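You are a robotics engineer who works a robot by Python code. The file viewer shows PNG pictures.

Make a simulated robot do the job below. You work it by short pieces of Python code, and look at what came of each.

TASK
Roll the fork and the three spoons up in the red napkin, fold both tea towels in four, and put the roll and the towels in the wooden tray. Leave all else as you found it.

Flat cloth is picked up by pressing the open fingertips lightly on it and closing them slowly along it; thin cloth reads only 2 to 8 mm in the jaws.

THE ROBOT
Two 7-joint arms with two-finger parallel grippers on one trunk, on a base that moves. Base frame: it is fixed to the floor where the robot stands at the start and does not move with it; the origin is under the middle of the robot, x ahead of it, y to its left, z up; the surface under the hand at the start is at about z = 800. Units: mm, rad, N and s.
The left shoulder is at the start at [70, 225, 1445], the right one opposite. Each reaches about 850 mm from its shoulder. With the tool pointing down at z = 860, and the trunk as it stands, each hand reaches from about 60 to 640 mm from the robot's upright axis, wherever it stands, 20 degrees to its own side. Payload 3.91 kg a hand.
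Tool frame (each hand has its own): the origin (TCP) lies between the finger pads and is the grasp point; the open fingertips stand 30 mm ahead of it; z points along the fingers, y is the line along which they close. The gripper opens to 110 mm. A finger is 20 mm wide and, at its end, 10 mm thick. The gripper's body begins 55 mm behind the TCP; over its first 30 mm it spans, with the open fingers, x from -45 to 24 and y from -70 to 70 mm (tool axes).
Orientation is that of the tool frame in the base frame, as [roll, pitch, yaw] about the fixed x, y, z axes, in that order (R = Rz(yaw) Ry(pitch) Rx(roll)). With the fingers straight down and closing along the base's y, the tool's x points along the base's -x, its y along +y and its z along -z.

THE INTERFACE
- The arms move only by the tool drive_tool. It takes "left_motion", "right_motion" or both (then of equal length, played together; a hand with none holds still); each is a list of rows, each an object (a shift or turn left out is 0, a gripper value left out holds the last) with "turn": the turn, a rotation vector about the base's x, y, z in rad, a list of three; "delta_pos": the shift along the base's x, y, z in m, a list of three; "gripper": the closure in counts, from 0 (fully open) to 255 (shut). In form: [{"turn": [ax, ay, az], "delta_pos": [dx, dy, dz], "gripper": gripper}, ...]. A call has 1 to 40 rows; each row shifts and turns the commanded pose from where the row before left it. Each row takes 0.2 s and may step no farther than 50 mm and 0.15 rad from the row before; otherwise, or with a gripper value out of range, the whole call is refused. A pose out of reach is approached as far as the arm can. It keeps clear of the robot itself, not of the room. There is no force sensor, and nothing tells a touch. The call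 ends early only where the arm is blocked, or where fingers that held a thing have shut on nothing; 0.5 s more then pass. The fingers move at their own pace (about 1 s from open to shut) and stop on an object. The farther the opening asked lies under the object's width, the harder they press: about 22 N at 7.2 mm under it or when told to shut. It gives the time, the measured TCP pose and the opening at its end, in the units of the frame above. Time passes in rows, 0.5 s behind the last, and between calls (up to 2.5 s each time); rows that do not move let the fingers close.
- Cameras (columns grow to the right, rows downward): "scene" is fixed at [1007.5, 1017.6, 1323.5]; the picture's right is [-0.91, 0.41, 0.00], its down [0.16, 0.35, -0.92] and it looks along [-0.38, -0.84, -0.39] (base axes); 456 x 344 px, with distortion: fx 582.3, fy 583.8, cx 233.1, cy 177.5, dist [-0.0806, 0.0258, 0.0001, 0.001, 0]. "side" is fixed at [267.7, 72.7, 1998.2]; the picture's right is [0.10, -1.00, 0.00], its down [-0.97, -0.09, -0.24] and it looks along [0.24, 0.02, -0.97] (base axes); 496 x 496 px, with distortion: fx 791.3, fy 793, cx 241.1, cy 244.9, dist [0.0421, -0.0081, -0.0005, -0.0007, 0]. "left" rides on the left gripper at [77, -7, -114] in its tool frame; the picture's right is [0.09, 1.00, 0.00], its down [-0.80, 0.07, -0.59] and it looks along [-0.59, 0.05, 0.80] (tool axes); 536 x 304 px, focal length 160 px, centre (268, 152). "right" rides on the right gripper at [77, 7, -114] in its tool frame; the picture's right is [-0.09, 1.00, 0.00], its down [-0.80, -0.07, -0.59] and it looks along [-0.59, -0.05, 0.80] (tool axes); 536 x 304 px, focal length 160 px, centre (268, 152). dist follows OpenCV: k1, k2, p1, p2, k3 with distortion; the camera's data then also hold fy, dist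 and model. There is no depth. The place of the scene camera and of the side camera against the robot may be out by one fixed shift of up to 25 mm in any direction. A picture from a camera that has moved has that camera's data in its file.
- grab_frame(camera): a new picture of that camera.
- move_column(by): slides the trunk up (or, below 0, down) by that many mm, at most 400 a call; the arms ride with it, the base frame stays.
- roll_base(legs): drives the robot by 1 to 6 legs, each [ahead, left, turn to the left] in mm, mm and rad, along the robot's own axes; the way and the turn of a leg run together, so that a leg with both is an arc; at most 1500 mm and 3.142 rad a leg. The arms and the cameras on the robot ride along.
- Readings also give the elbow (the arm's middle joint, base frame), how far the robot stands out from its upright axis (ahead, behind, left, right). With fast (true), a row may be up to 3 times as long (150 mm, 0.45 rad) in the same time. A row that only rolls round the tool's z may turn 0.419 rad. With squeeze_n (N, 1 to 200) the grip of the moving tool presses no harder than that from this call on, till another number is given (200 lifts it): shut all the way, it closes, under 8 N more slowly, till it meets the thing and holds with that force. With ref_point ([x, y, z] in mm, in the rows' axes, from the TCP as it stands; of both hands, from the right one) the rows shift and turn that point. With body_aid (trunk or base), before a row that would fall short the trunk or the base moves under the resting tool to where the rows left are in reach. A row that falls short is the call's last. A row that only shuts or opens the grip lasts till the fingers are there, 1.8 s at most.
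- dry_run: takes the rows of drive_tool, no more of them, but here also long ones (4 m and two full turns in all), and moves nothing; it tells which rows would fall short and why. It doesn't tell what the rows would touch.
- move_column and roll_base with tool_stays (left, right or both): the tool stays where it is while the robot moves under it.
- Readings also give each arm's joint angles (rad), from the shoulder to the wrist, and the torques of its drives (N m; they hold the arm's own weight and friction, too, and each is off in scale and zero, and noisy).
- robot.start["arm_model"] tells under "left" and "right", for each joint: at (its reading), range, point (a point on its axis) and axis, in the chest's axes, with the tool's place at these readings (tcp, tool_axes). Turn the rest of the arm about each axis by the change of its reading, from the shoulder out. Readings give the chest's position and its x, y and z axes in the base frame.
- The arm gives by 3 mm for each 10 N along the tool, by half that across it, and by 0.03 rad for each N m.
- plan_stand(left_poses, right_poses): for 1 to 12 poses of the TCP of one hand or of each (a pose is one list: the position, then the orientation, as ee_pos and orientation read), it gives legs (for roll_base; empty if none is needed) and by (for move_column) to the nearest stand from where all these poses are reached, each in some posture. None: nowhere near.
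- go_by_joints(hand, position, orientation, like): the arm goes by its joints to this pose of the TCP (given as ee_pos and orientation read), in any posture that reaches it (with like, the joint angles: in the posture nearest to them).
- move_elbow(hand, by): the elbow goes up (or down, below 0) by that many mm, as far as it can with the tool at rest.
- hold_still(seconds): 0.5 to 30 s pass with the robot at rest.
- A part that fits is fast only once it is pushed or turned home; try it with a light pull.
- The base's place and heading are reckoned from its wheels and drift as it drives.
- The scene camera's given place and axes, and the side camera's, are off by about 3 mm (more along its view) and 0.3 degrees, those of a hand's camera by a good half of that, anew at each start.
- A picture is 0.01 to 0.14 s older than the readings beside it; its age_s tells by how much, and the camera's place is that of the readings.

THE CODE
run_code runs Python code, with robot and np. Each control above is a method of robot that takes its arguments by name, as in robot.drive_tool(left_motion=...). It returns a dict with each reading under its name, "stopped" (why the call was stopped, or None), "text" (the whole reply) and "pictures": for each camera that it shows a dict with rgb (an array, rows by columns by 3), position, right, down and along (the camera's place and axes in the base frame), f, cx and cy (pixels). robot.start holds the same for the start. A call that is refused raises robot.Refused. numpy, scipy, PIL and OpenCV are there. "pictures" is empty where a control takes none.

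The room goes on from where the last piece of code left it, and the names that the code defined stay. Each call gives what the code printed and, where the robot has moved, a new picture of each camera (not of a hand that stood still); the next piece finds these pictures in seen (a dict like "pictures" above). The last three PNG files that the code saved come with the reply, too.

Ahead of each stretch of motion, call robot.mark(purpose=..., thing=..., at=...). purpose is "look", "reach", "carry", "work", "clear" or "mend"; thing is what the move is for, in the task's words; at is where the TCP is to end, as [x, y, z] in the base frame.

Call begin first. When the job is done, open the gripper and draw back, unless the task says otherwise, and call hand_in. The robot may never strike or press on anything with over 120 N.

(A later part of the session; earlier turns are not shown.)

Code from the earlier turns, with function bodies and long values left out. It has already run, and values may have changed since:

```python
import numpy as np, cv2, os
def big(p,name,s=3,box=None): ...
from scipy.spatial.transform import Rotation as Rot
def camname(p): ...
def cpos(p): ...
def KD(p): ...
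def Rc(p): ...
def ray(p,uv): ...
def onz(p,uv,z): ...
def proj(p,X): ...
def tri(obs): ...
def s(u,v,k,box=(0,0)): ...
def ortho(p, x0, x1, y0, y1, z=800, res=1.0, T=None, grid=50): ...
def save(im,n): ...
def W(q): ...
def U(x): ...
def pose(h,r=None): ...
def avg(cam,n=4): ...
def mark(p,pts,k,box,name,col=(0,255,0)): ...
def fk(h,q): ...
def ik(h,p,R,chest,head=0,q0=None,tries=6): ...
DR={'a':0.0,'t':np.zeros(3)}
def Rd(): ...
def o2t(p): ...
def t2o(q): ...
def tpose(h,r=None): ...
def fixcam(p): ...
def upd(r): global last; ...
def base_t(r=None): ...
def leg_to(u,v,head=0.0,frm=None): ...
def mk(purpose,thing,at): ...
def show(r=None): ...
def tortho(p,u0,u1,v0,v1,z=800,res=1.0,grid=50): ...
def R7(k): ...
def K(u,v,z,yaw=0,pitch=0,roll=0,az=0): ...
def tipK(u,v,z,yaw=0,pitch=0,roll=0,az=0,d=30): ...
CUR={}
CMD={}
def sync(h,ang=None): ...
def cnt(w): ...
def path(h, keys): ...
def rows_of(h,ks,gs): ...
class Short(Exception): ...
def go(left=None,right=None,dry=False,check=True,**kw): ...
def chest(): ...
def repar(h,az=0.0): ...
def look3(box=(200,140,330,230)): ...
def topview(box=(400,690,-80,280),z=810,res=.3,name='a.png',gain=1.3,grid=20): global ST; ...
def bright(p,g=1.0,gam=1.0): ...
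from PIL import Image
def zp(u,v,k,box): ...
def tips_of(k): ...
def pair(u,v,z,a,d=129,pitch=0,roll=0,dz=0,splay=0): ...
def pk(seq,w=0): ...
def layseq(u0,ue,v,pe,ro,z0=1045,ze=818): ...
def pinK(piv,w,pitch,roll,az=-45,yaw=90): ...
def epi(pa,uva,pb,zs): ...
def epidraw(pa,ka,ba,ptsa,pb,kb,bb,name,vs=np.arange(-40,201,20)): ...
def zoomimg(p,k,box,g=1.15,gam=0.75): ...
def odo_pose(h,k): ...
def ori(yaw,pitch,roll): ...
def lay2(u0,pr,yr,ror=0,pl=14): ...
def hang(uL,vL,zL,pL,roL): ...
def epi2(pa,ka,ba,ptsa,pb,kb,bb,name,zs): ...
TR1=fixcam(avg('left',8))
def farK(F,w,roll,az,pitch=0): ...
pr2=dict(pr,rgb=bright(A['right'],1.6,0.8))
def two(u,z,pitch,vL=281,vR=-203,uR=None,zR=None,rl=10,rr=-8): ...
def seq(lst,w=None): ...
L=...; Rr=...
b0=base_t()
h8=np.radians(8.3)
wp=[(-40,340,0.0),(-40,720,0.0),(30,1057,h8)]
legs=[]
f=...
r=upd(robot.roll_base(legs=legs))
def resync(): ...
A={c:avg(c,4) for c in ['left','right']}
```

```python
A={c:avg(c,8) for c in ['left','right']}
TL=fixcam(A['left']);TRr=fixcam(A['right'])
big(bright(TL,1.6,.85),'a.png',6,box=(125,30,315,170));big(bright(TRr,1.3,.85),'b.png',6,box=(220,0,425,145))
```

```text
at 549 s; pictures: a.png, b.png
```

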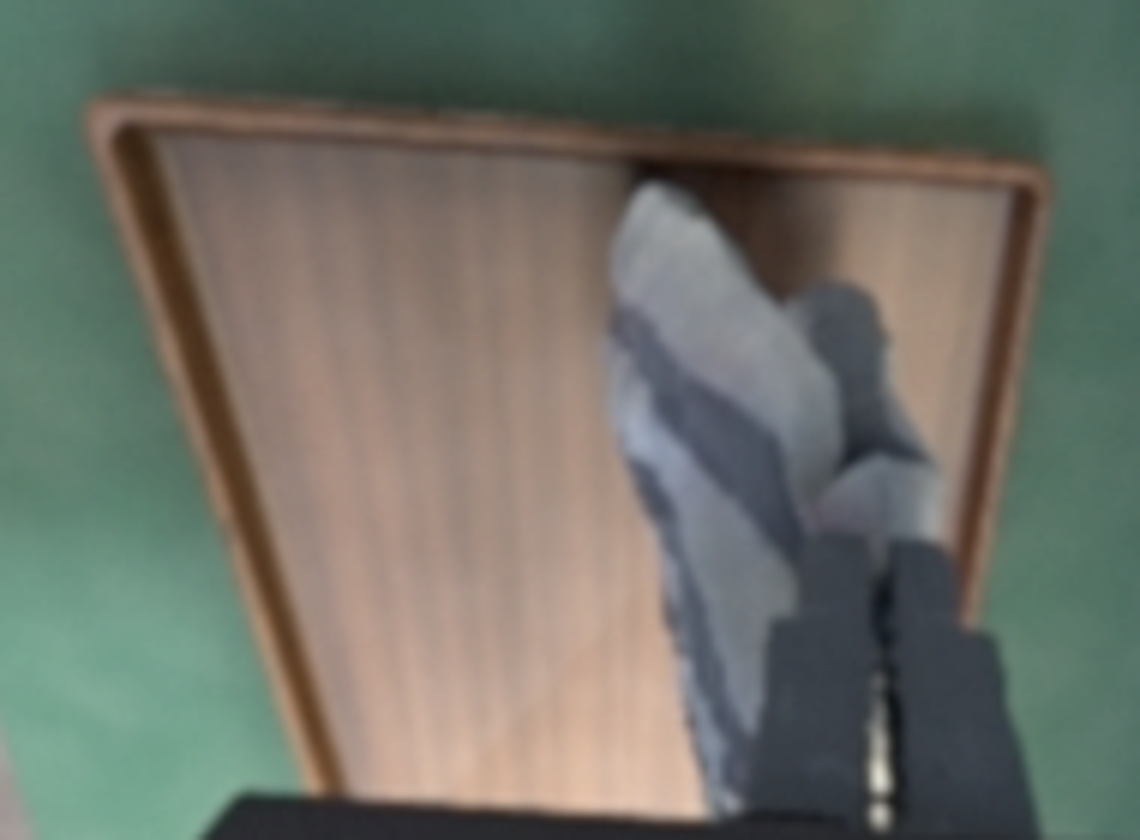

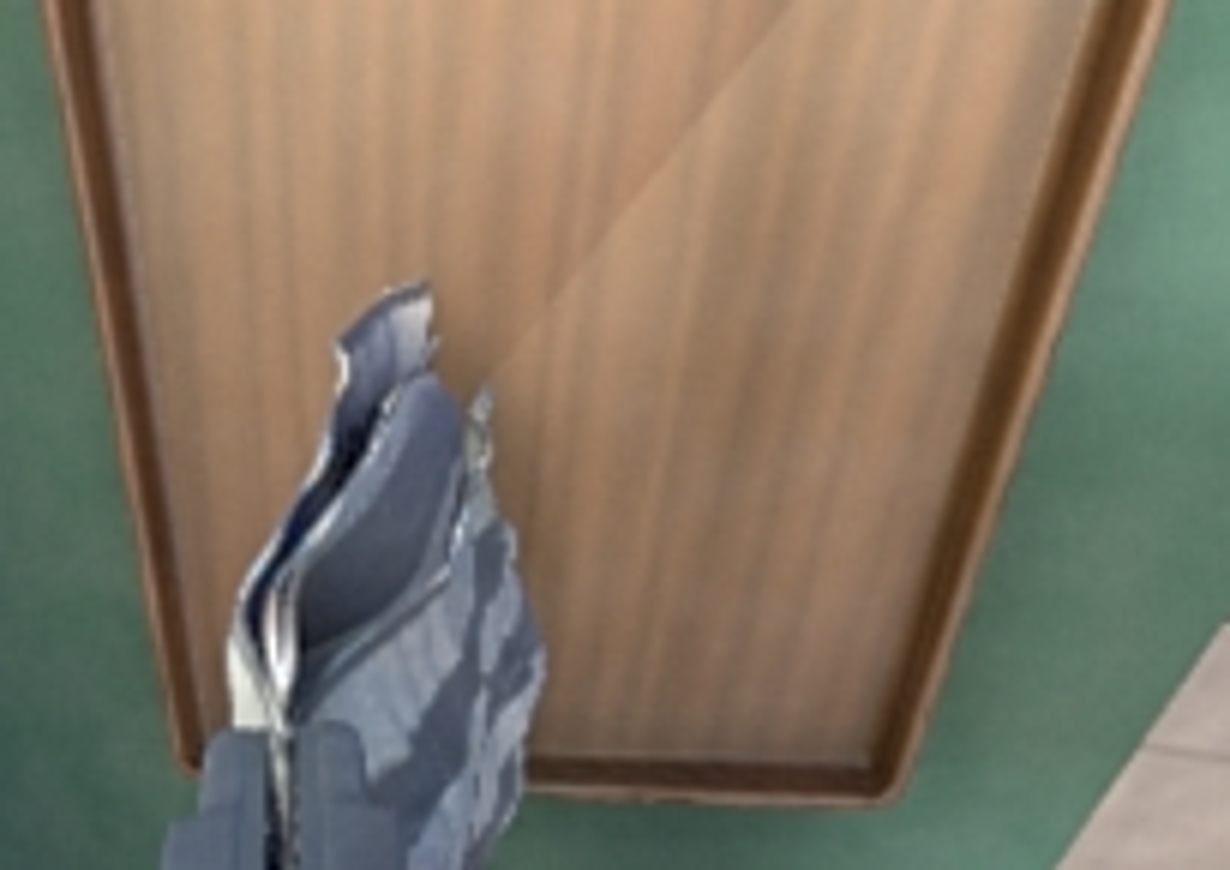

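```python
bl=(125,30);brr=(220,0)
for n,(a,b) in {'NL rim out':((80,92),(903,807)),'NL rim in':((113,122),(888,791)),'NL floor':((152,128),(868,768)),'FL rim out':((1053,165),(175,778))}.items():
    r=tri([(TL,s(*a,6,bl)),(TRr,s(*b,6,brr))]);print(n,U(r[0]).round(1),r[1:])
# with TR1
for n,(a,b) in {'FL rim out':((1053,165),(192,152))}.items():
    r=tri([(TL,s(*a,6,bl)),(TR1,s(*b,6,(0,10)))]);print(n,'TR1',U(r[0]).round(1),r[1:])
for z in (825,830,835):
    print(z,'L',[U(onz(TL,s(*a,6,bl),z))[:2].round(0).tolist() for a in [(80,92),(1053,165),(305,790),(975,620)]],'R',[U(onz(TRr,s(*a,6,brr),z))[:2].round(0).tolist() for a in [(903,807),(175,778),(1170,0),(42,0)]])
    print('  TR1',[U(onz(TR1,s(*a,6,(0,10)),z))[:2].round(0).tolist() for a in [(192,152),(716,399),(365,790)]])
# table edge for height check
print([U(onz(TL,s(*a,2),800))[:2].round(0).tolist() for a in [(153,0),(280,385),(836,0),(648,338)]],[U(onz(TRr,s(*a,2),800))[:2].round(0).tolist() for a in [(990,0),(760,335),(288,0),(385,305)]])
```

```text
NL rim out [ 322.4 1205.5  822.2] ([array([-0.2, -0. ]), array([-0.1, -0.1])],)
NL rim in [ 330.7 1199.   822.4] ([array([ 0.2, -0. ]), array([ 0.1, -0. ])],)
NL floor [ 336.6 1197.2  806.8] ([array([ 0.1, -0. ]), array([ 0., -0.])],)
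FL rim out [ 658.2 1255.3  822.6] ([array([0.7, 0.1]), array([ 0.5, -0.1])],)
FL rim out TR1 [ 652.9 1255.1  828. ] ([array([-0.4, -0. ]), array([-0. , -0.3])],)
825 L [[324.0, 1206.0], [655.0, 1255.0], [364.0, 921.0], [688.0, 1048.0]] R [[323.0, 1204.0], [659.0, 1254.0], [362.0, 949.0], [700.0, 959.0]]
  TR1 [[652.0, 1259.0], [712.0, 886.0], [376.0, 834.0]]
830 L [[325.0, 1207.0], [653.0, 1255.0], [365.0, 925.0], [685.0, 1051.0]] R [[326.0, 1202.0], [657.0, 1251.0], [363.0, 949.0], [697.0, 959.0]]
  TR1 [[652.0, 1251.0], [711.0, 881.0], [377.0, 829.0]]
835 L [[327.0, 1207.0], [651.0, 1255.0], [366.0, 929.0], [682.0, 1054.0]] R [[328.0, 1199.0], [655.0, 1248.0], [365.0, 950.0], [695.0, 960.0]]
  TR1 [[651.0, 1244.0], [710.0, 876.0], [379.0, 825.0]]
[[237.0, 1250.0], [239.0, 759.0], [927.0, 1434.0], [930.0, 876.0]] [[237.0, 943.0], [239.0, 1324.0], [925.0, 963.0], [922.0, 1431.0]]
at 549 s; pictures: none, as the robot has not moved
```

```python
TC=np.array([517.,1046.]);TA=8.5
def Tq(a,b,z):
    c,s_=np.cos(np.radians(TA)),np.sin(np.radians(TA));return np.array([TC[0]+a*c-b*s_,TC[1]+a*s_+b*c,z])
def qT(p):
    c,s_=np.cos(np.radians(TA)),np.sin(np.radians(TA));d=np.array(p[:2])-TC;return np.array([d[0]*c+d[1]*s_,-d[0]*s_+d[1]*c,p[2]])
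for h in('left','right'): print(h,qT(tips_of(CUR[h])).round(1),CUR[h].round(1))
for z in (840,860):
    print(z,'near half L',qT(U(onz(TL,s(655,185,6,bl),z))).round(0),'far half L',qT(U(onz(TL,s(835,285,6,bl),z))).round(0),'near R',qT(U(onz(TRr,s(490,385,6,brr),z))).round(0),'far R',qT(U(onz(TRr,s(430,285,6,brr),z))).round(0),qT(U(onz(TRr,s(438,342,6,brr),z))).round(0))
print(qT(np.r_[base_t()[:2],0]))
```

```text
left [  23.5  143.9 1100.5] [ 511.8 1190.7 1129.6  -90.    14.     0.     8.7]
right [  23.9   23.4 1101. ] [ 530.  1071.6 1130.1   90.    14.     0.     8.7]
840 near half L [ 10. 173. 840.] far half L [ 78. 142. 840.] near R [ 13.   9. 840.] far R [ 35. -23. 840.] [ 32.  -6. 840.]
860 near half L [  8. 175. 860.] far half L [ 73. 146. 860.] near R [ 12.   6. 860.] far R [ 32. -24. 860.] [ 30.  -8. 860.]
[-486.71   81.93    0.  ]
at 549 s; pictures: none, as the robot has not moved
```

```python
def pairT(a,b,z,pitch,d=121,ang=0,roll=0,splay=0):
    e=np.array([-np.sin(np.radians(ang)),np.cos(np.radians(ang))])*d/2
    return tipK(*Tq(a+e[0],b+e[1],z),-90+ang,pitch,roll-splay,TA),tipK(*Tq(a-e[0],b-e[1],z),90+ang,pitch,roll+splay,TA)
bG=72
layG=[(8,pairT(185,bG,1095,28)),(4,pairT(185,bG,1054,32)),(4,pairT(125,bG,1030,35)),(4,pairT(38,bG,975,36)),(4,pairT(-50,bG,895,37)),(5,pairT(-104,bG,832,37))]
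go(*seq(layG+[(3,pairT(-114,bG,824,37)),(4,pairT(-150,bG,880,37))]),dry=True)
```

```text
36 every row is in reach
at 549 s; pictures: scene, side
```

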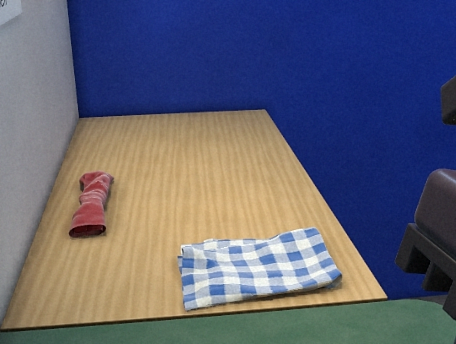

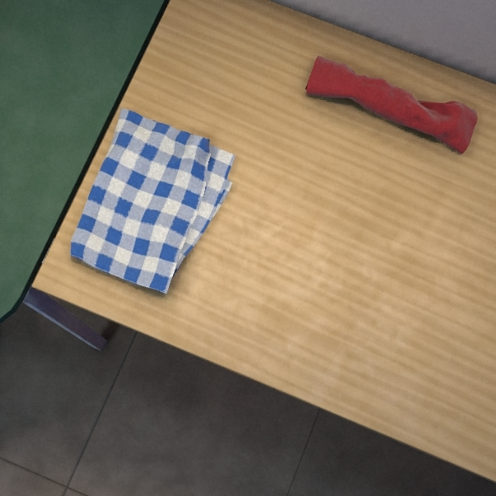

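```python
mk('carry','grey tea towel',pairT(-114,bG,824,37)[1][:3])
go(*seq(layG[:4]))
A={c:avg(c,4) for c in ['left','right']}
big(bright(A['left'],1.5,.85),'a.png',4,box=(120,0,400,190));big(bright(A['right'],1.3,.85),'b.png',4,box=(140,0,420,190))
```

```text
left at [ 517.8 1182.3  998.9] err [ 0.2  2.2 -0.4] rot [-0.2  0.4 -0.1] w 2.2 q [ 1.36  0.36 -2.08  1.66 -0.76 -0.83  1.14] tq [15.19, -0.73, 7.35, 0.58, 0.38, -0.64, -0.08]
right at [ 536.  1062.2  998.9] err [ 0.5  1.8 -0.4] rot [ 0.2  0.1 -0.1] w 3.3 q [ 1.46  0.33 -2.21  1.68 -0.71 -0.78  1.24] tq [15.87, 0.17, 8.02, 1.4, 0.3, -0.65, -0.11]
at 554 s; pictures: scene, right, left, side, a.png, b.png
```

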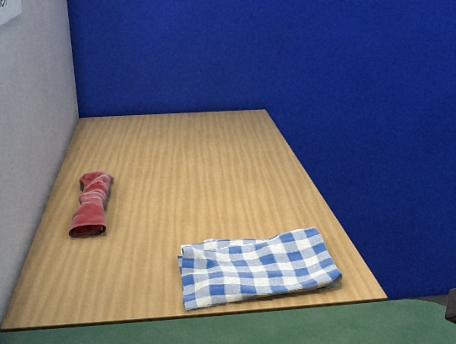

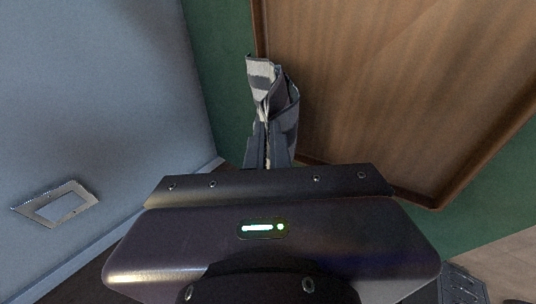

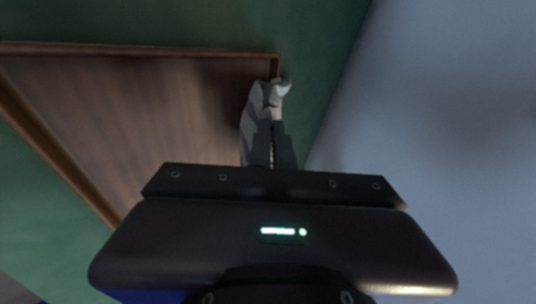

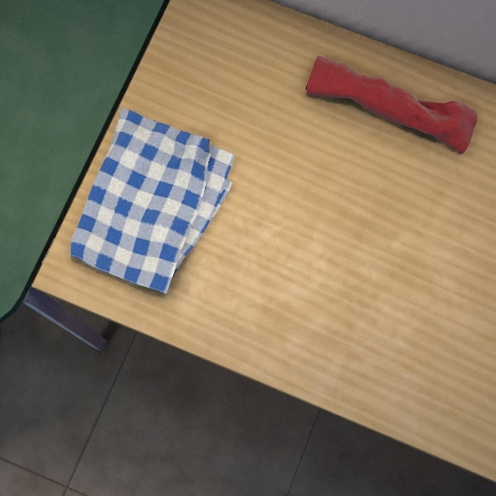

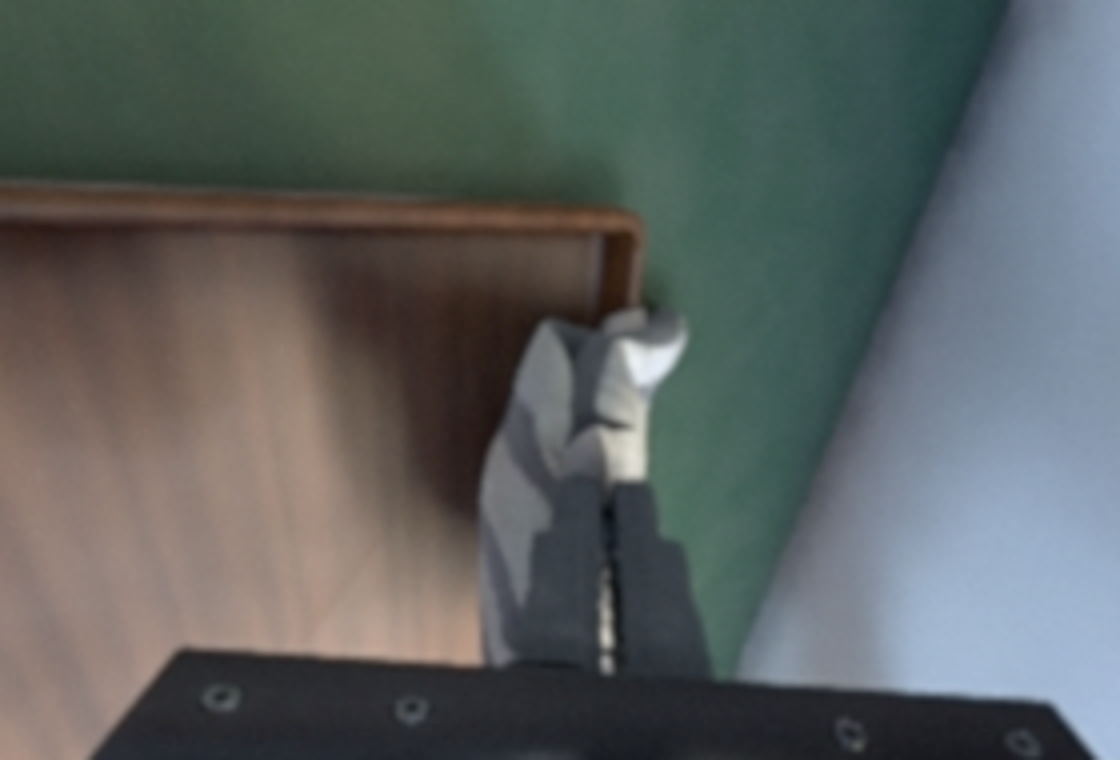

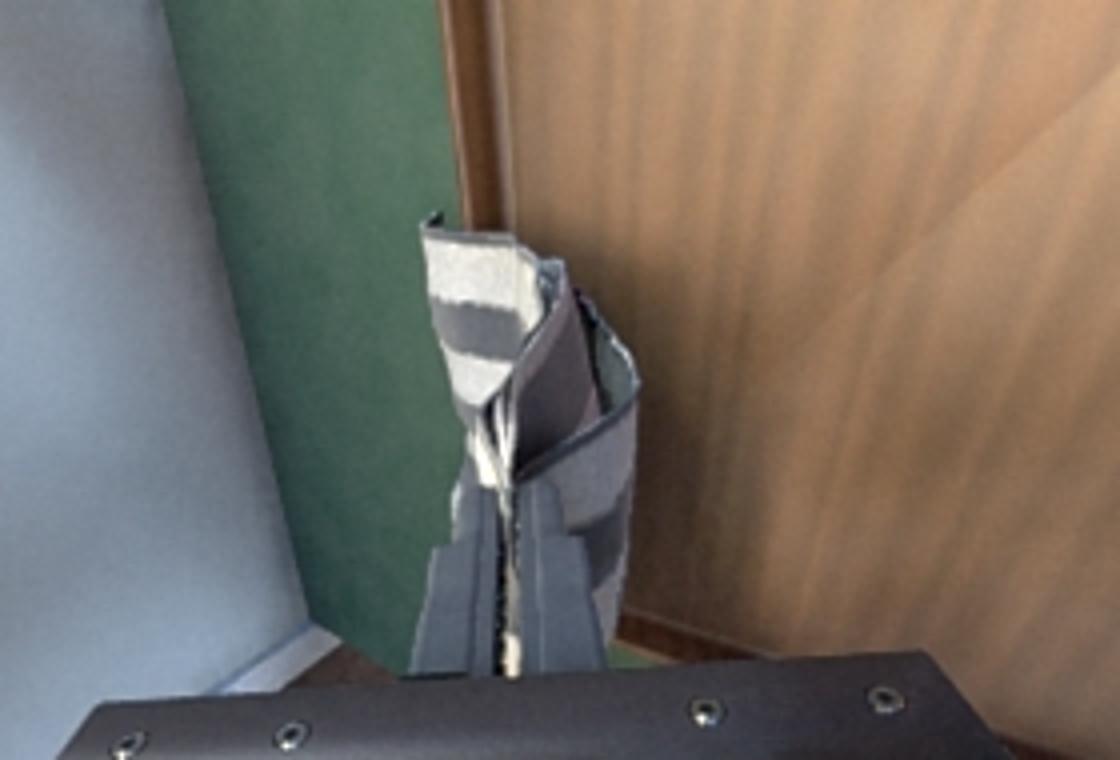

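```python
pl=fixcam(A['left'])
print('FL',qT(U(onz(pl,s(642,206,4,(120,0)),824))).round(1),'towel left',qT(U(onz(pl,s(545,320,4,(120,0)),830))).round(1),qT(U(onz(pl,s(680,315,4,(120,0)),830))).round(1))
bG=76
go(*seq([(5,pairT(-55,bG,900,37)),(5,pairT(-112,bG,828,37))]))
A={c:avg(c,4) for c in ['left','right']}
big(bright(A['left'],1.5,.85),'a.png',4,box=(140,20,420,190));big(bright(A['right'],1.3,.85),'b.png',4,box=(120,20,400,190))
```

```text
FL [169.2 187.8 824. ] towel left [115.5 143.9 830. ] [197.8 141.5 830. ]
left at [ 368.2 1164.3  852.3] err [-0.   2.5  0.3] rot [-0.1  0.2 -0.1] w 2.2 q [ 1.07  0.15 -2.45  1.54 -0.34 -1.09  1.18] tq [11.44, -1.07, 4.73, 2.4, 0.24, -0.45, -0.08]
right at [ 386.1 1044.6  852.1] err [0.  2.5 0.1] rot [-0.2  0.4 -0.2] w 3.3 q [ 1.08  0.16 -2.46  1.55 -0.35 -1.09  1.2 ] tq [11.26, -0.98, 5.15, 4.8, 0.44, -0.63, -0.16]
at 557 s; pictures: scene, right, left, side, a.png, b.png
```

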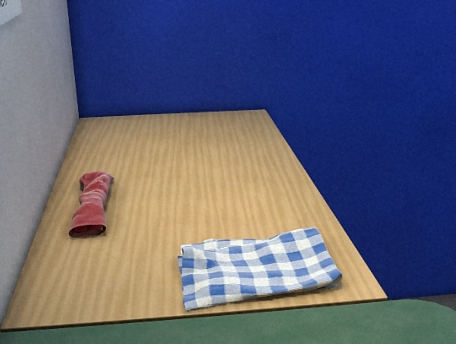

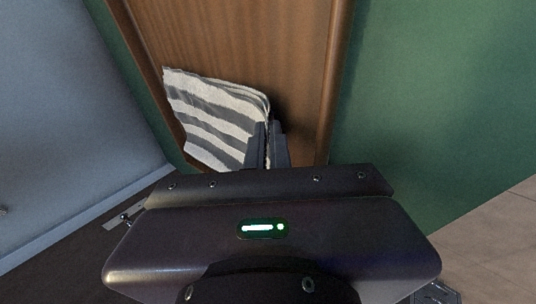

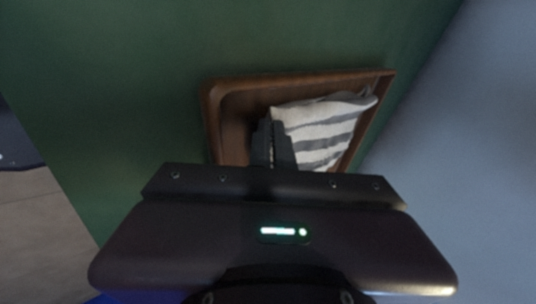

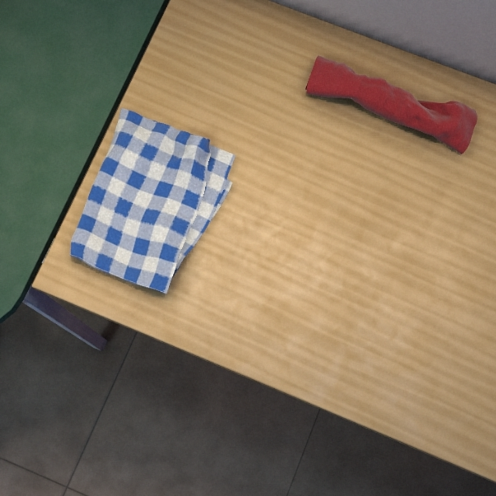

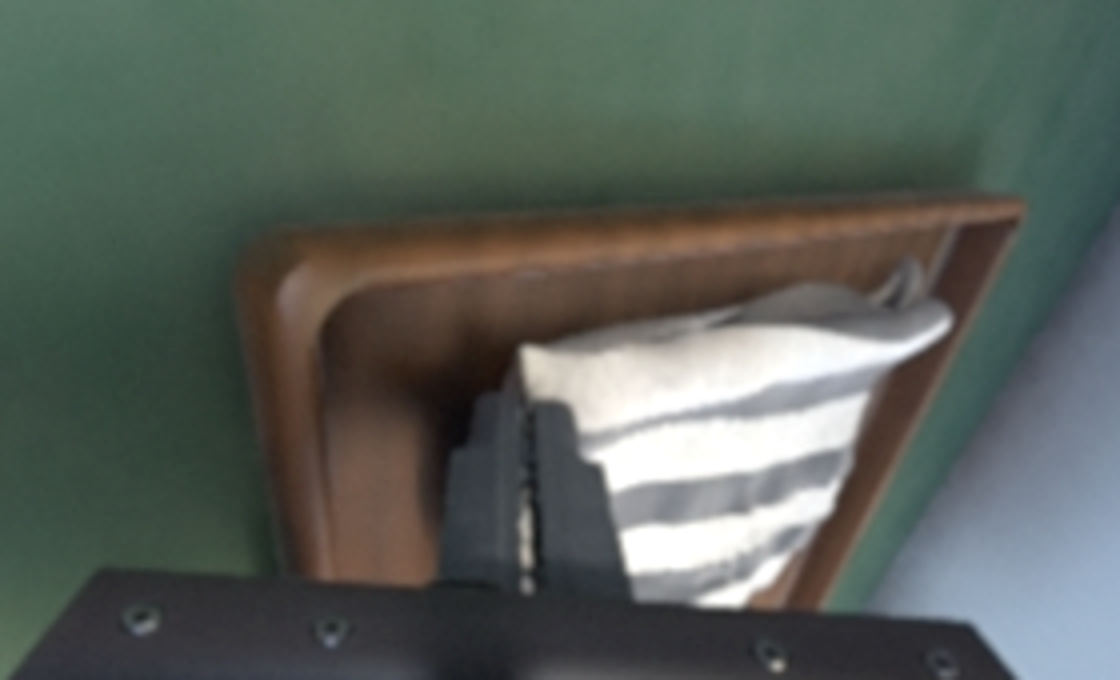

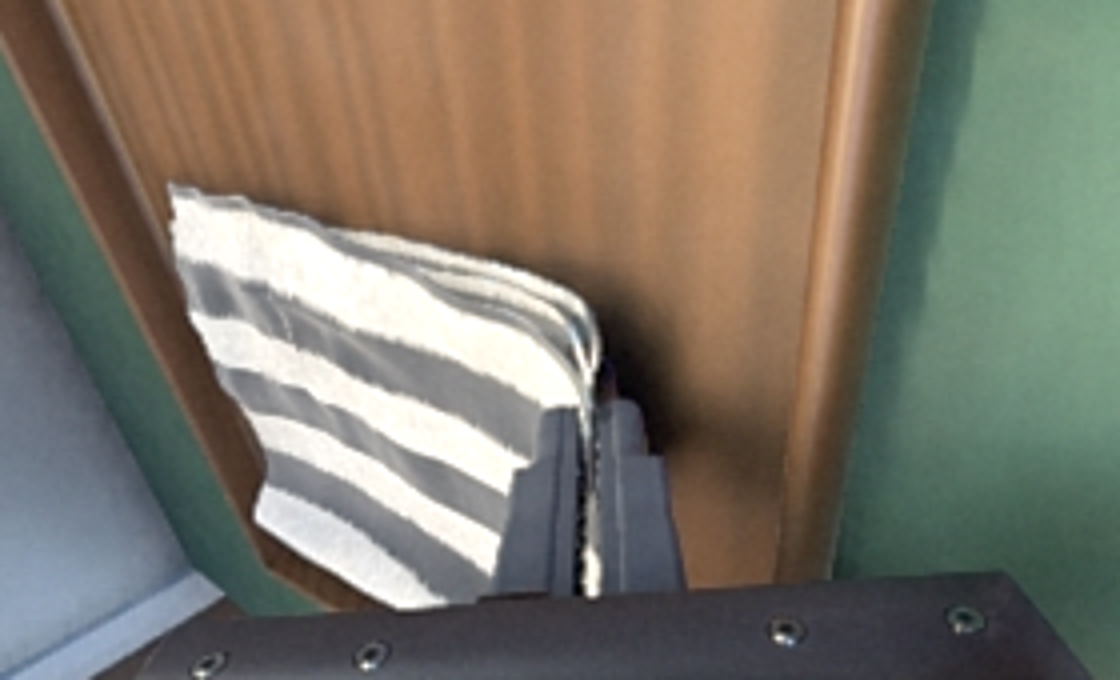

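```python
pl=fixcam(A['left']);pr=fixcam(A['right'])
for z in (810,818): print(z,qT(U(onz(pr,s(170,185,4,(120,20)),z))).round(0),qT(U(onz(pl,s(915,262,4,(140,20)),z))).round(0),qT(U(onz(pl,s(820,285,4,(140,20)),z))).round(0))
r=tri([(pl,s(950,318,4,(140,20))),(pr,s(255,520,4,(120,20)))]);print(qT(U(r[0])).round(0),r[1])
print('walls',qT(U(onz(pl,s(1025,203,4,(140,20)),824))).round(0),qT(U(onz(pl,s(345,295,4,(140,20)),807))).round(0),qT(U(onz(pl,s(950,232,4,(140,20)),807))).round(0),qT(U(onz(pr,s(810,250,4,(120,20)),807))).round(0),qT(U(onz(pr,s(50,0,4,(120,20)),807))).round(0))
```

```text
810 [109. -33. 810.] [124. 158. 810.] [ 49. 156. 810.]
818 [ 90. -35. 818.] [104. 162. 818.] [ 33. 159. 818.]
[145. 136. 827.] [array([-0.3, -0.1]), array([-0.2,  0.1])]
walls [176. 183. 824.] [-145.  172.  807.] [155. 168. 807.] [-155.  -24.  807.] [152. -95. 807.]
at 557 s; pictures: none, as the robot has not moved
```

```python
a=pairT(-120,bG,824,34);b=pairT(-121,bG,826,34);c=pairT(-143,bG,860,34);d=pairT(-130,bG-10,960,25)
mk('clear','grey tea towel',d[1][:3])
go([(3,a[0]),(3,b[0],20),(3,c[0]),(5,d[0])],[(3,a[1]),(3,b[1],20),(3,c[1]),(5,d[1])])
A={c:avg(c,4) for c in ['left','right']}
big(bright(A['left'],1.5,.85),'a.png',4,box=(140,20,420,190));big(bright(A['right'],1.3,.85),'b.png',4,box=(120,0,400,190))
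def trayview(p,z=812,res=0.5,g=1.3):
    return bright(ortho(fixcam(p),-200,200,-220,220,z=z,res=res,T=lambda q:W(TqV(q)),grid=50),g,.85)
```

```text
left at [ 357.2 1152.4  987.2] err [0.  2.4 0. ] rot [-0.   0.1  0.2] w 20.4 q [ 0.89  0.48 -1.68  1.93 -1.22 -1.14  1.28] tq [10.51, -1.5, 5.95, 3.66, 0.23, -0.4, -0.11]
right at [ 375.3 1032.1  986.7] err [ 0.3  1.8 -0.5] rot [-0.2  0.1  0.2] w 20.4 q [ 0.99  0.56 -1.79  2.   -1.1  -1.09  1.25] tq [10.67, -0.52, 6.82, 6.55, 0.38, -0.47, -0.14]
at 561 s; pictures: scene, right, left, side, a.png, b.png
```

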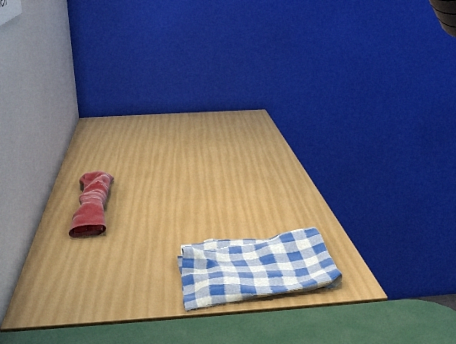

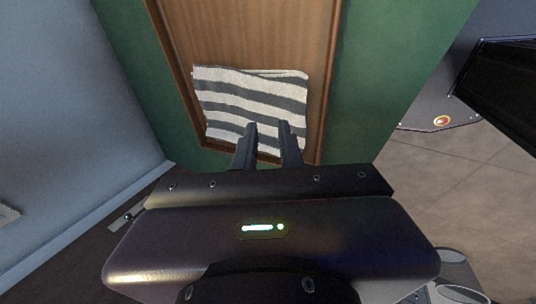

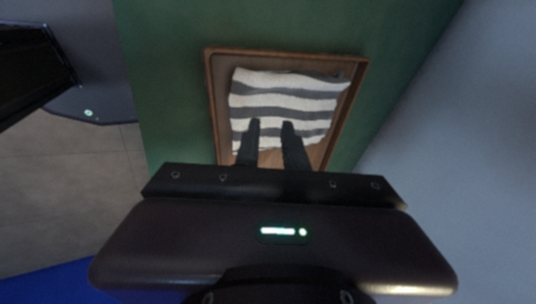

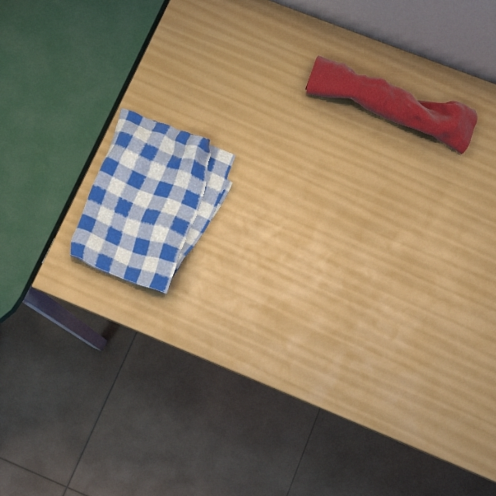

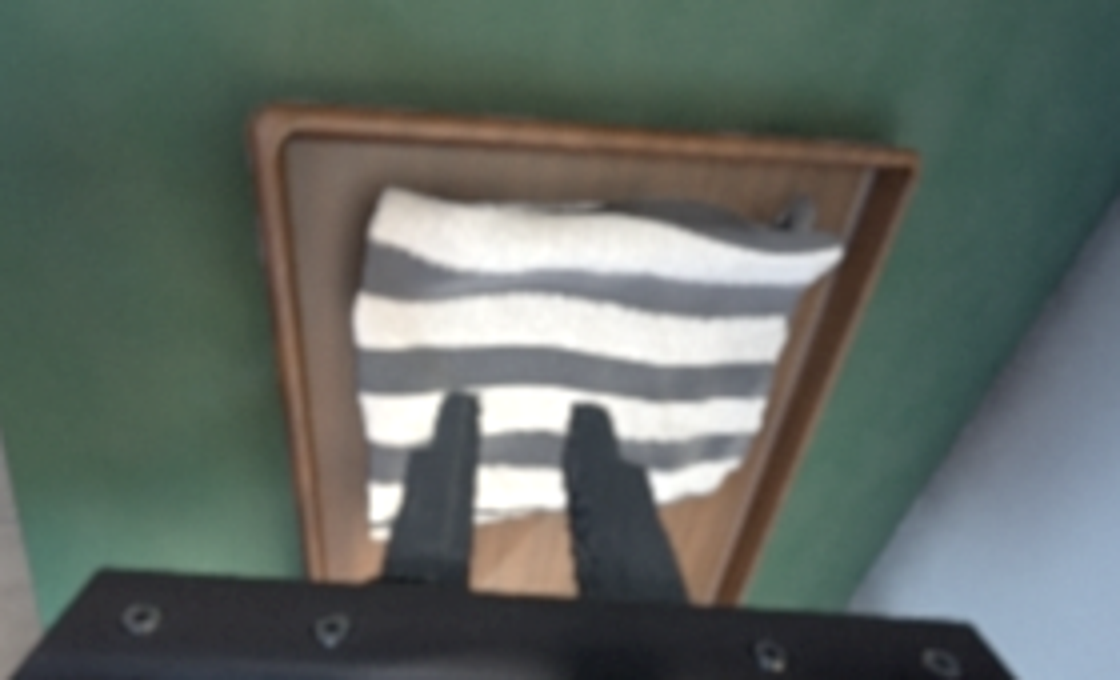

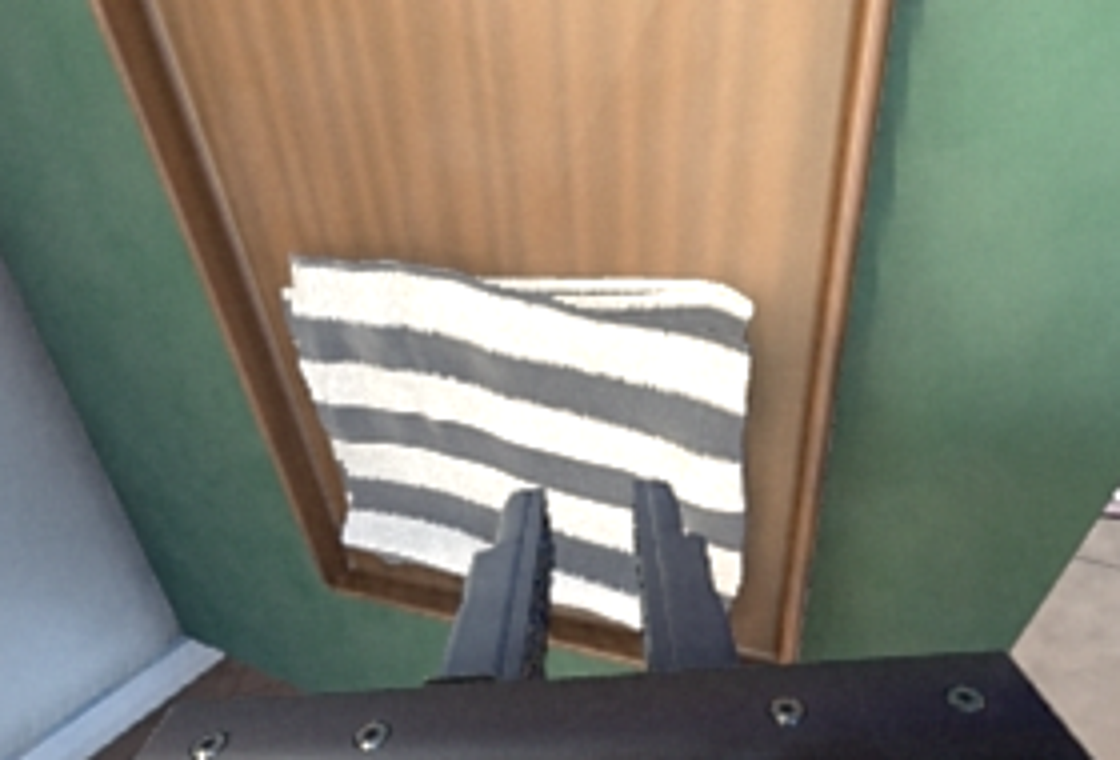

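```python
def TqV(Q):
    c,s_=np.cos(np.radians(TA)),np.sin(np.radians(TA));Q=np.asarray(Q,float)
    return np.stack([TC[0]+Q[:,0]*c-Q[:,1]*s_,TC[1]+Q[:,0]*s_+Q[:,1]*c,Q[:,2]],1)
GL=fixcam(A['left']);GRp=fixcam(A['right'])
save(np.hstack([trayview(A['left'],814,.6,1.5),trayview(A['right'],814,.6,1.1)]),'a.png')
topview((300,680,280,560),812,0.4,'b.png',1.2,20)
big(bright(avg('scene',6),1.2,.9),'c.png',6,box=(170,215,400,320))
```

```text
at 561 s; pictures: a.png, b.png, c.png
```

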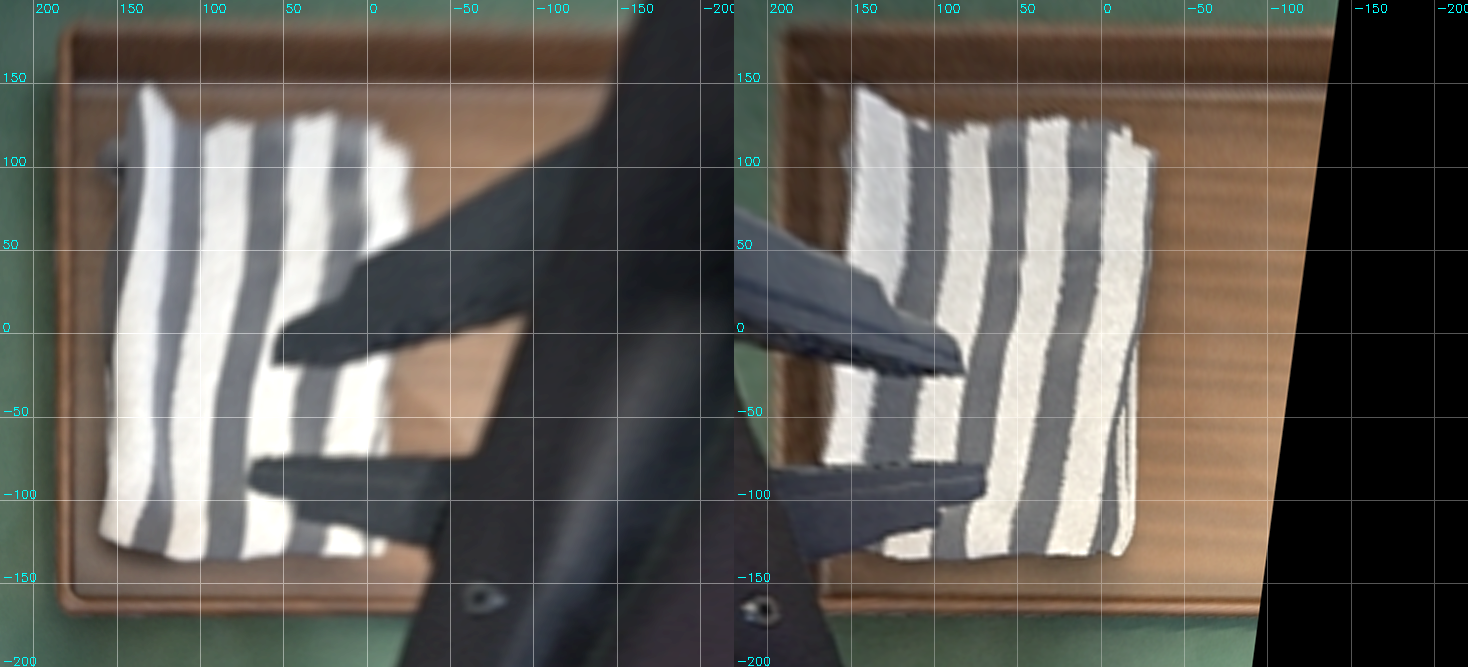

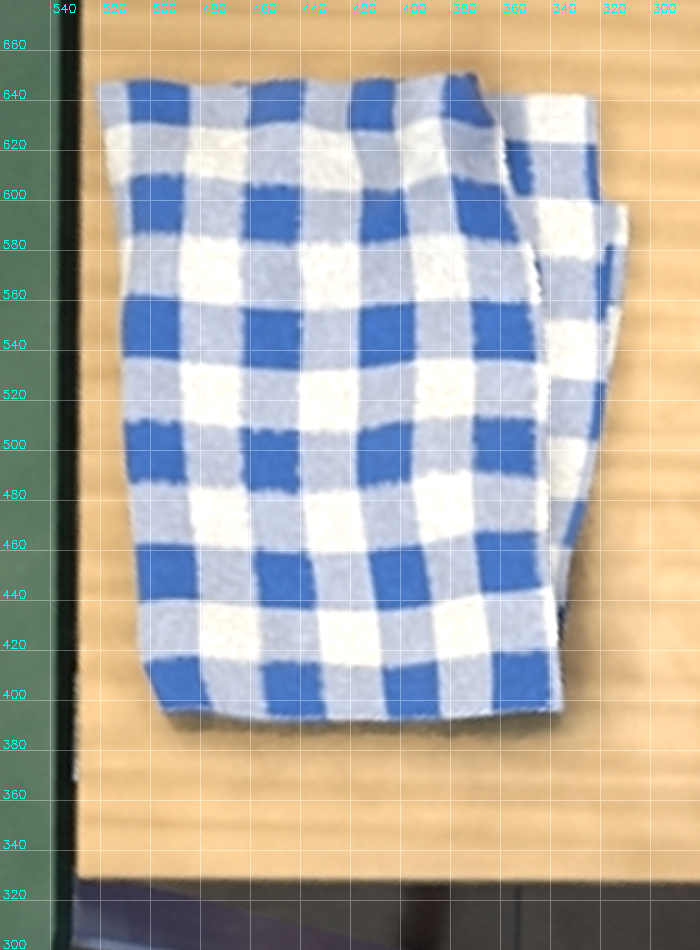

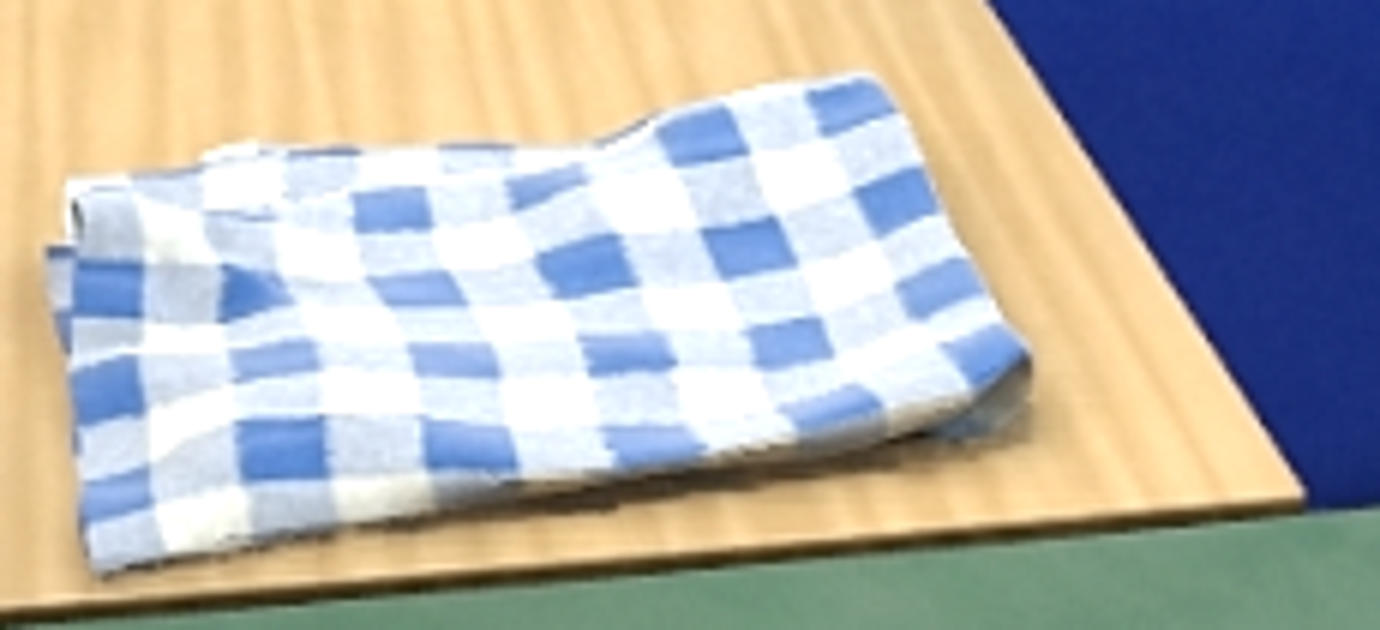

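```python
print(U(np.array(pr2['position'])).round(0))
im=pr2['rgb'][0:64,265:485][::-1,::-1].astype(float)
save(np.array(Image.fromarray(np.clip((im/255)**1.25*255,0,255).astype(np.uint8)).resize((220*6,64*6),Image.BICUBIC)),'a.png')
for k in ['sc','S2b','B','C','G1','S4','S5','S6','Hr','Hl','Hs','Pr','S1r','S2r','SC','HB','p2','B1','pt','Lp','GS','G2']:
    p=globals()[k];print(k,p['rgb'].shape,U(np.array(p['position'])).round(0),U(np.array(p['along'])).round(2))
```

```text
[589.  31. 842.]
sc (344, 456, 3) [ 675. 1263. 1324.] [-0.13 -0.91 -0.39]
S2b (304, 536, 3) [793. 324. 999.] [ 0.11  0.59 -0.8 ]
B (304, 536, 3) [795. 320. 999.] [ 0.11  0.59 -0.8 ]
C (304, 536, 3) [ 463.  282. 1076.] [ 0.59  0.05 -0.81]
G1 (304, 536, 3) [ 524. -136. 1085.] [ 0.75 -0.04 -0.66]
S4 (496, 496, 3) [ 236.  146. 1998.] [ 0.22  0.09 -0.97]
S5 (496, 496, 3) [ 236.  146. 1998.] [ 0.22  0.09 -0.97]
S6 (496, 496, 3) [ 236.  146. 1998.] [ 0.22  0.09 -0.97]
Hr (304, 536, 3) [ 467. -109.  984.] [ 0.05  0.59 -0.81]
Hl (304, 536, 3) [ 435.  298. 1002.] [ 0.05 -0.59 -0.81]
Hs (344, 456, 3) [ 675. 1263. 1324.] [-0.13 -0.91 -0.39]
Pr (304, 536, 3) [ 299.    5. 1101.] [ 0.58  0.12 -0.8 ]
S1r (304, 536, 3) [ 419.   37. 1101.] [ 0.59 -0.05 -0.81]
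S2r (304, 536, 3) [ 404. -187. 1080.] [ 0.33  0.59 -0.74]
SC (344, 456, 3) [ 675. 1263. 1324.] [-0.13 -0.91 -0.39]
HB (304, 536, 3) [ 375. -122.  989.] [ 0.45 -0.38 -0.81]
p2 (344, 456, 3) [ 675. 1263. 1324.] [-0.13 -0.91 -0.39]
B1 (304, 536, 3) [ 386.  -68. 1036.] [ 0.58 -0.33 -0.75]
pt (496, 496, 3) [ 236.  146. 1998.] [ 0.22  0.09 -0.97]
Lp (304, 536, 3) [ 490.  456. 1281.] [ 0.27 -0.36 -0.89]
GS (344, 456, 3) [ 675. 1263. 1324.] [-0.13 -0.91 -0.39]
G2 (304, 536, 3) [ 642. -193.  928.] [ 0.58  0.49 -0.65]
at 561 s; pictures: a.png
```

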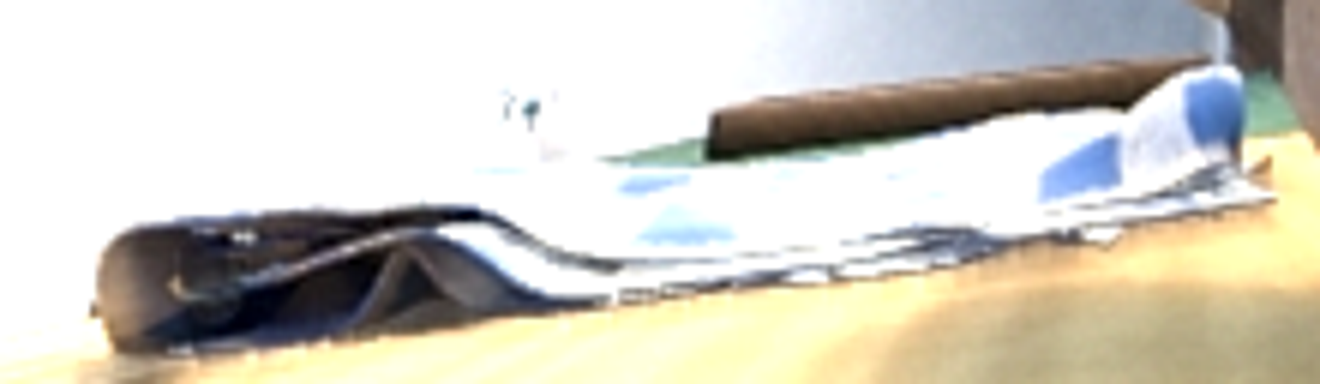

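```python
def onv(p,uv,v):
    a=U(onz(p,uv,900));c=U(np.array(p['position']));d=a-c;return c+d*(v-c[1])/d[1]
for n,q in {'outer':(100,280),'inner':(175,290),'top':(140,228),'ridge':(410,248),'rb1':(350,325),'rb2':(480,310),'under':(120,350),'curl':(1215,68)}.items():
    uv=(485-q[0]/6-.5,64-q[1]/6-.5);print(n,onv(pr2,uv,337 if n!='curl' else 370).round(0))
# reach test in the present base frame, for stands at the blue packet
def rel(k,base):
    # pose k (table frame) as seen from 'base', carried over to the present base
    u0,v0,a0=base_t();da=a0-base[2];c,s_=np.cos(da),np.sin(da);d=k[:2]-np.array(base[:2])
    q=k.copy();q[0]=u0+d[0]*c-d[1]*s_;q[1]=v0+d[0]*s_+d[1]*c;q[6]+=np.degrees(da);return q
def upK(u,v,z,w,pitch,yaw):
    # pose whose far (upper) finger has the inner edge of its tip at (u,v,z)
    p=np.radians(pitch);return tipK(u-w/2*np.cos(p),v,z-w/2*np.sin(p),yaw,pitch,0,0)
def bluepath(vL=478,vR=357,uP=426,uE=333,zc=806):
    ks=[(5,(uP-4,860,108,18)),(4,(uP,zc,108,18)),(4,(385,zc,80,35)),(4,(350,zc,48,52)),(3,(uE,zc,28,62)),(3,(uE-5,zc+4,6,62))]
    L=[(n,upK(q[0],vL,q[1],q[2],q[3],-90),(q[2],)) for n,q in ks];Rr=[(n,upK(q[0],vR,q[1],q[2],q[3],90),(q[2],)) for n,q in ks]
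    return L,Rr
for base in [(-45,420,0),(-120,420,0),(-180,420,0)]:
    L,Rr=bluepath()
    up=[(4,(350,880,50)),(5,(410,1020,36)),(4,(450,1110,26))]
    L+=[(n,tipK(q[0],478,q[1],-90,q[2])) for n,q in up];Rr+=[(n,tipK(q[0],357,q[1],90,q[2])) for n,q in up]
    f=lambda S:[(q[0],rel(q[1],base))+tuple(q[2:]) for q in S]
    print(base,end=' ');go(f(L),f(Rr),dry=True)
```

```text
outer [399. 337. 819.]
inner [413. 337. 816.]
top [402. 337. 827.]
ridge [454. 337. 818.]
rb1 [447. 337. 806.]
rb2 [471. 337. 805.]
under [408. 337. 807.]
curl [638. 370. 834.]
(-45, 420, 0) 36 every row is in reach
(-120, 420, 0) 36 every row is in reach
(-180, 420, 0) stretched 1.24 rows 47
47 every row is in reach
at 561 s; pictures: scene, side
```

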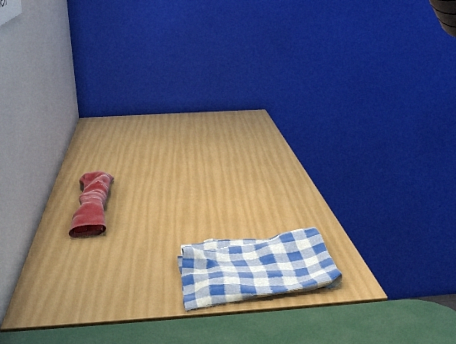

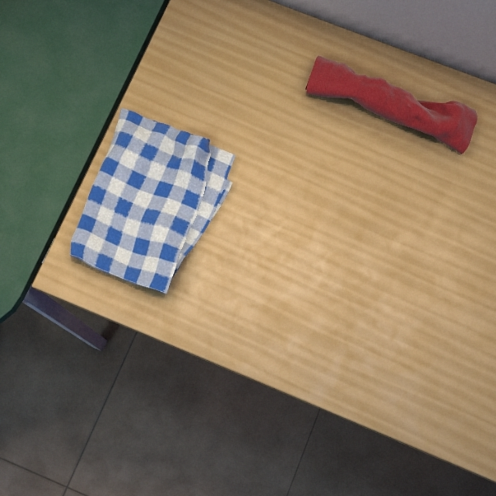

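```python
mk('reach','blue tea towel',(370,357,815))
r=upd(robot.roll_base(legs=[leg_to(-48,420,0.0)]))
resync();show()
A={c:avg(c,4) for c in ['left','right','side','scene']}
big(bright(A['left'],1.3,.85),'a.png',2);big(bright(A['right'],1.1,.9),'b.png',2);big(A['side'],'c.png',2)
```

```text
left rot off [ 0.11 -0.1  -0.2 ]
right rot off [ 0.17 -0.1  -0.18]
left [297.6 474.  987. ] z [ 0.42 -0.   -0.91] y [0.91 0.   0.42] w 20.4 q [ 0.89  0.48 -1.68  1.93 -1.22 -1.14  1.28] tq [10.11, -1.56, 6.21, 4.05, 0.18, -0.48, -0.08]
right [297.3 353.1 986.9] z [ 0.42 -0.   -0.91] y [-0.91 -0.   -0.42] w 20.4 q [ 0.98  0.56 -1.78  1.99 -1.1  -1.09  1.25] tq [10.62, 0.51, 6.93, 7.08, 0.13, -0.53, -0.04]
t 564.9 base [-48.34 426.35   0.  ] chest z 1446.2
at 565 s; pictures: scene, right, left, side, a.png, b.png, c.png
```

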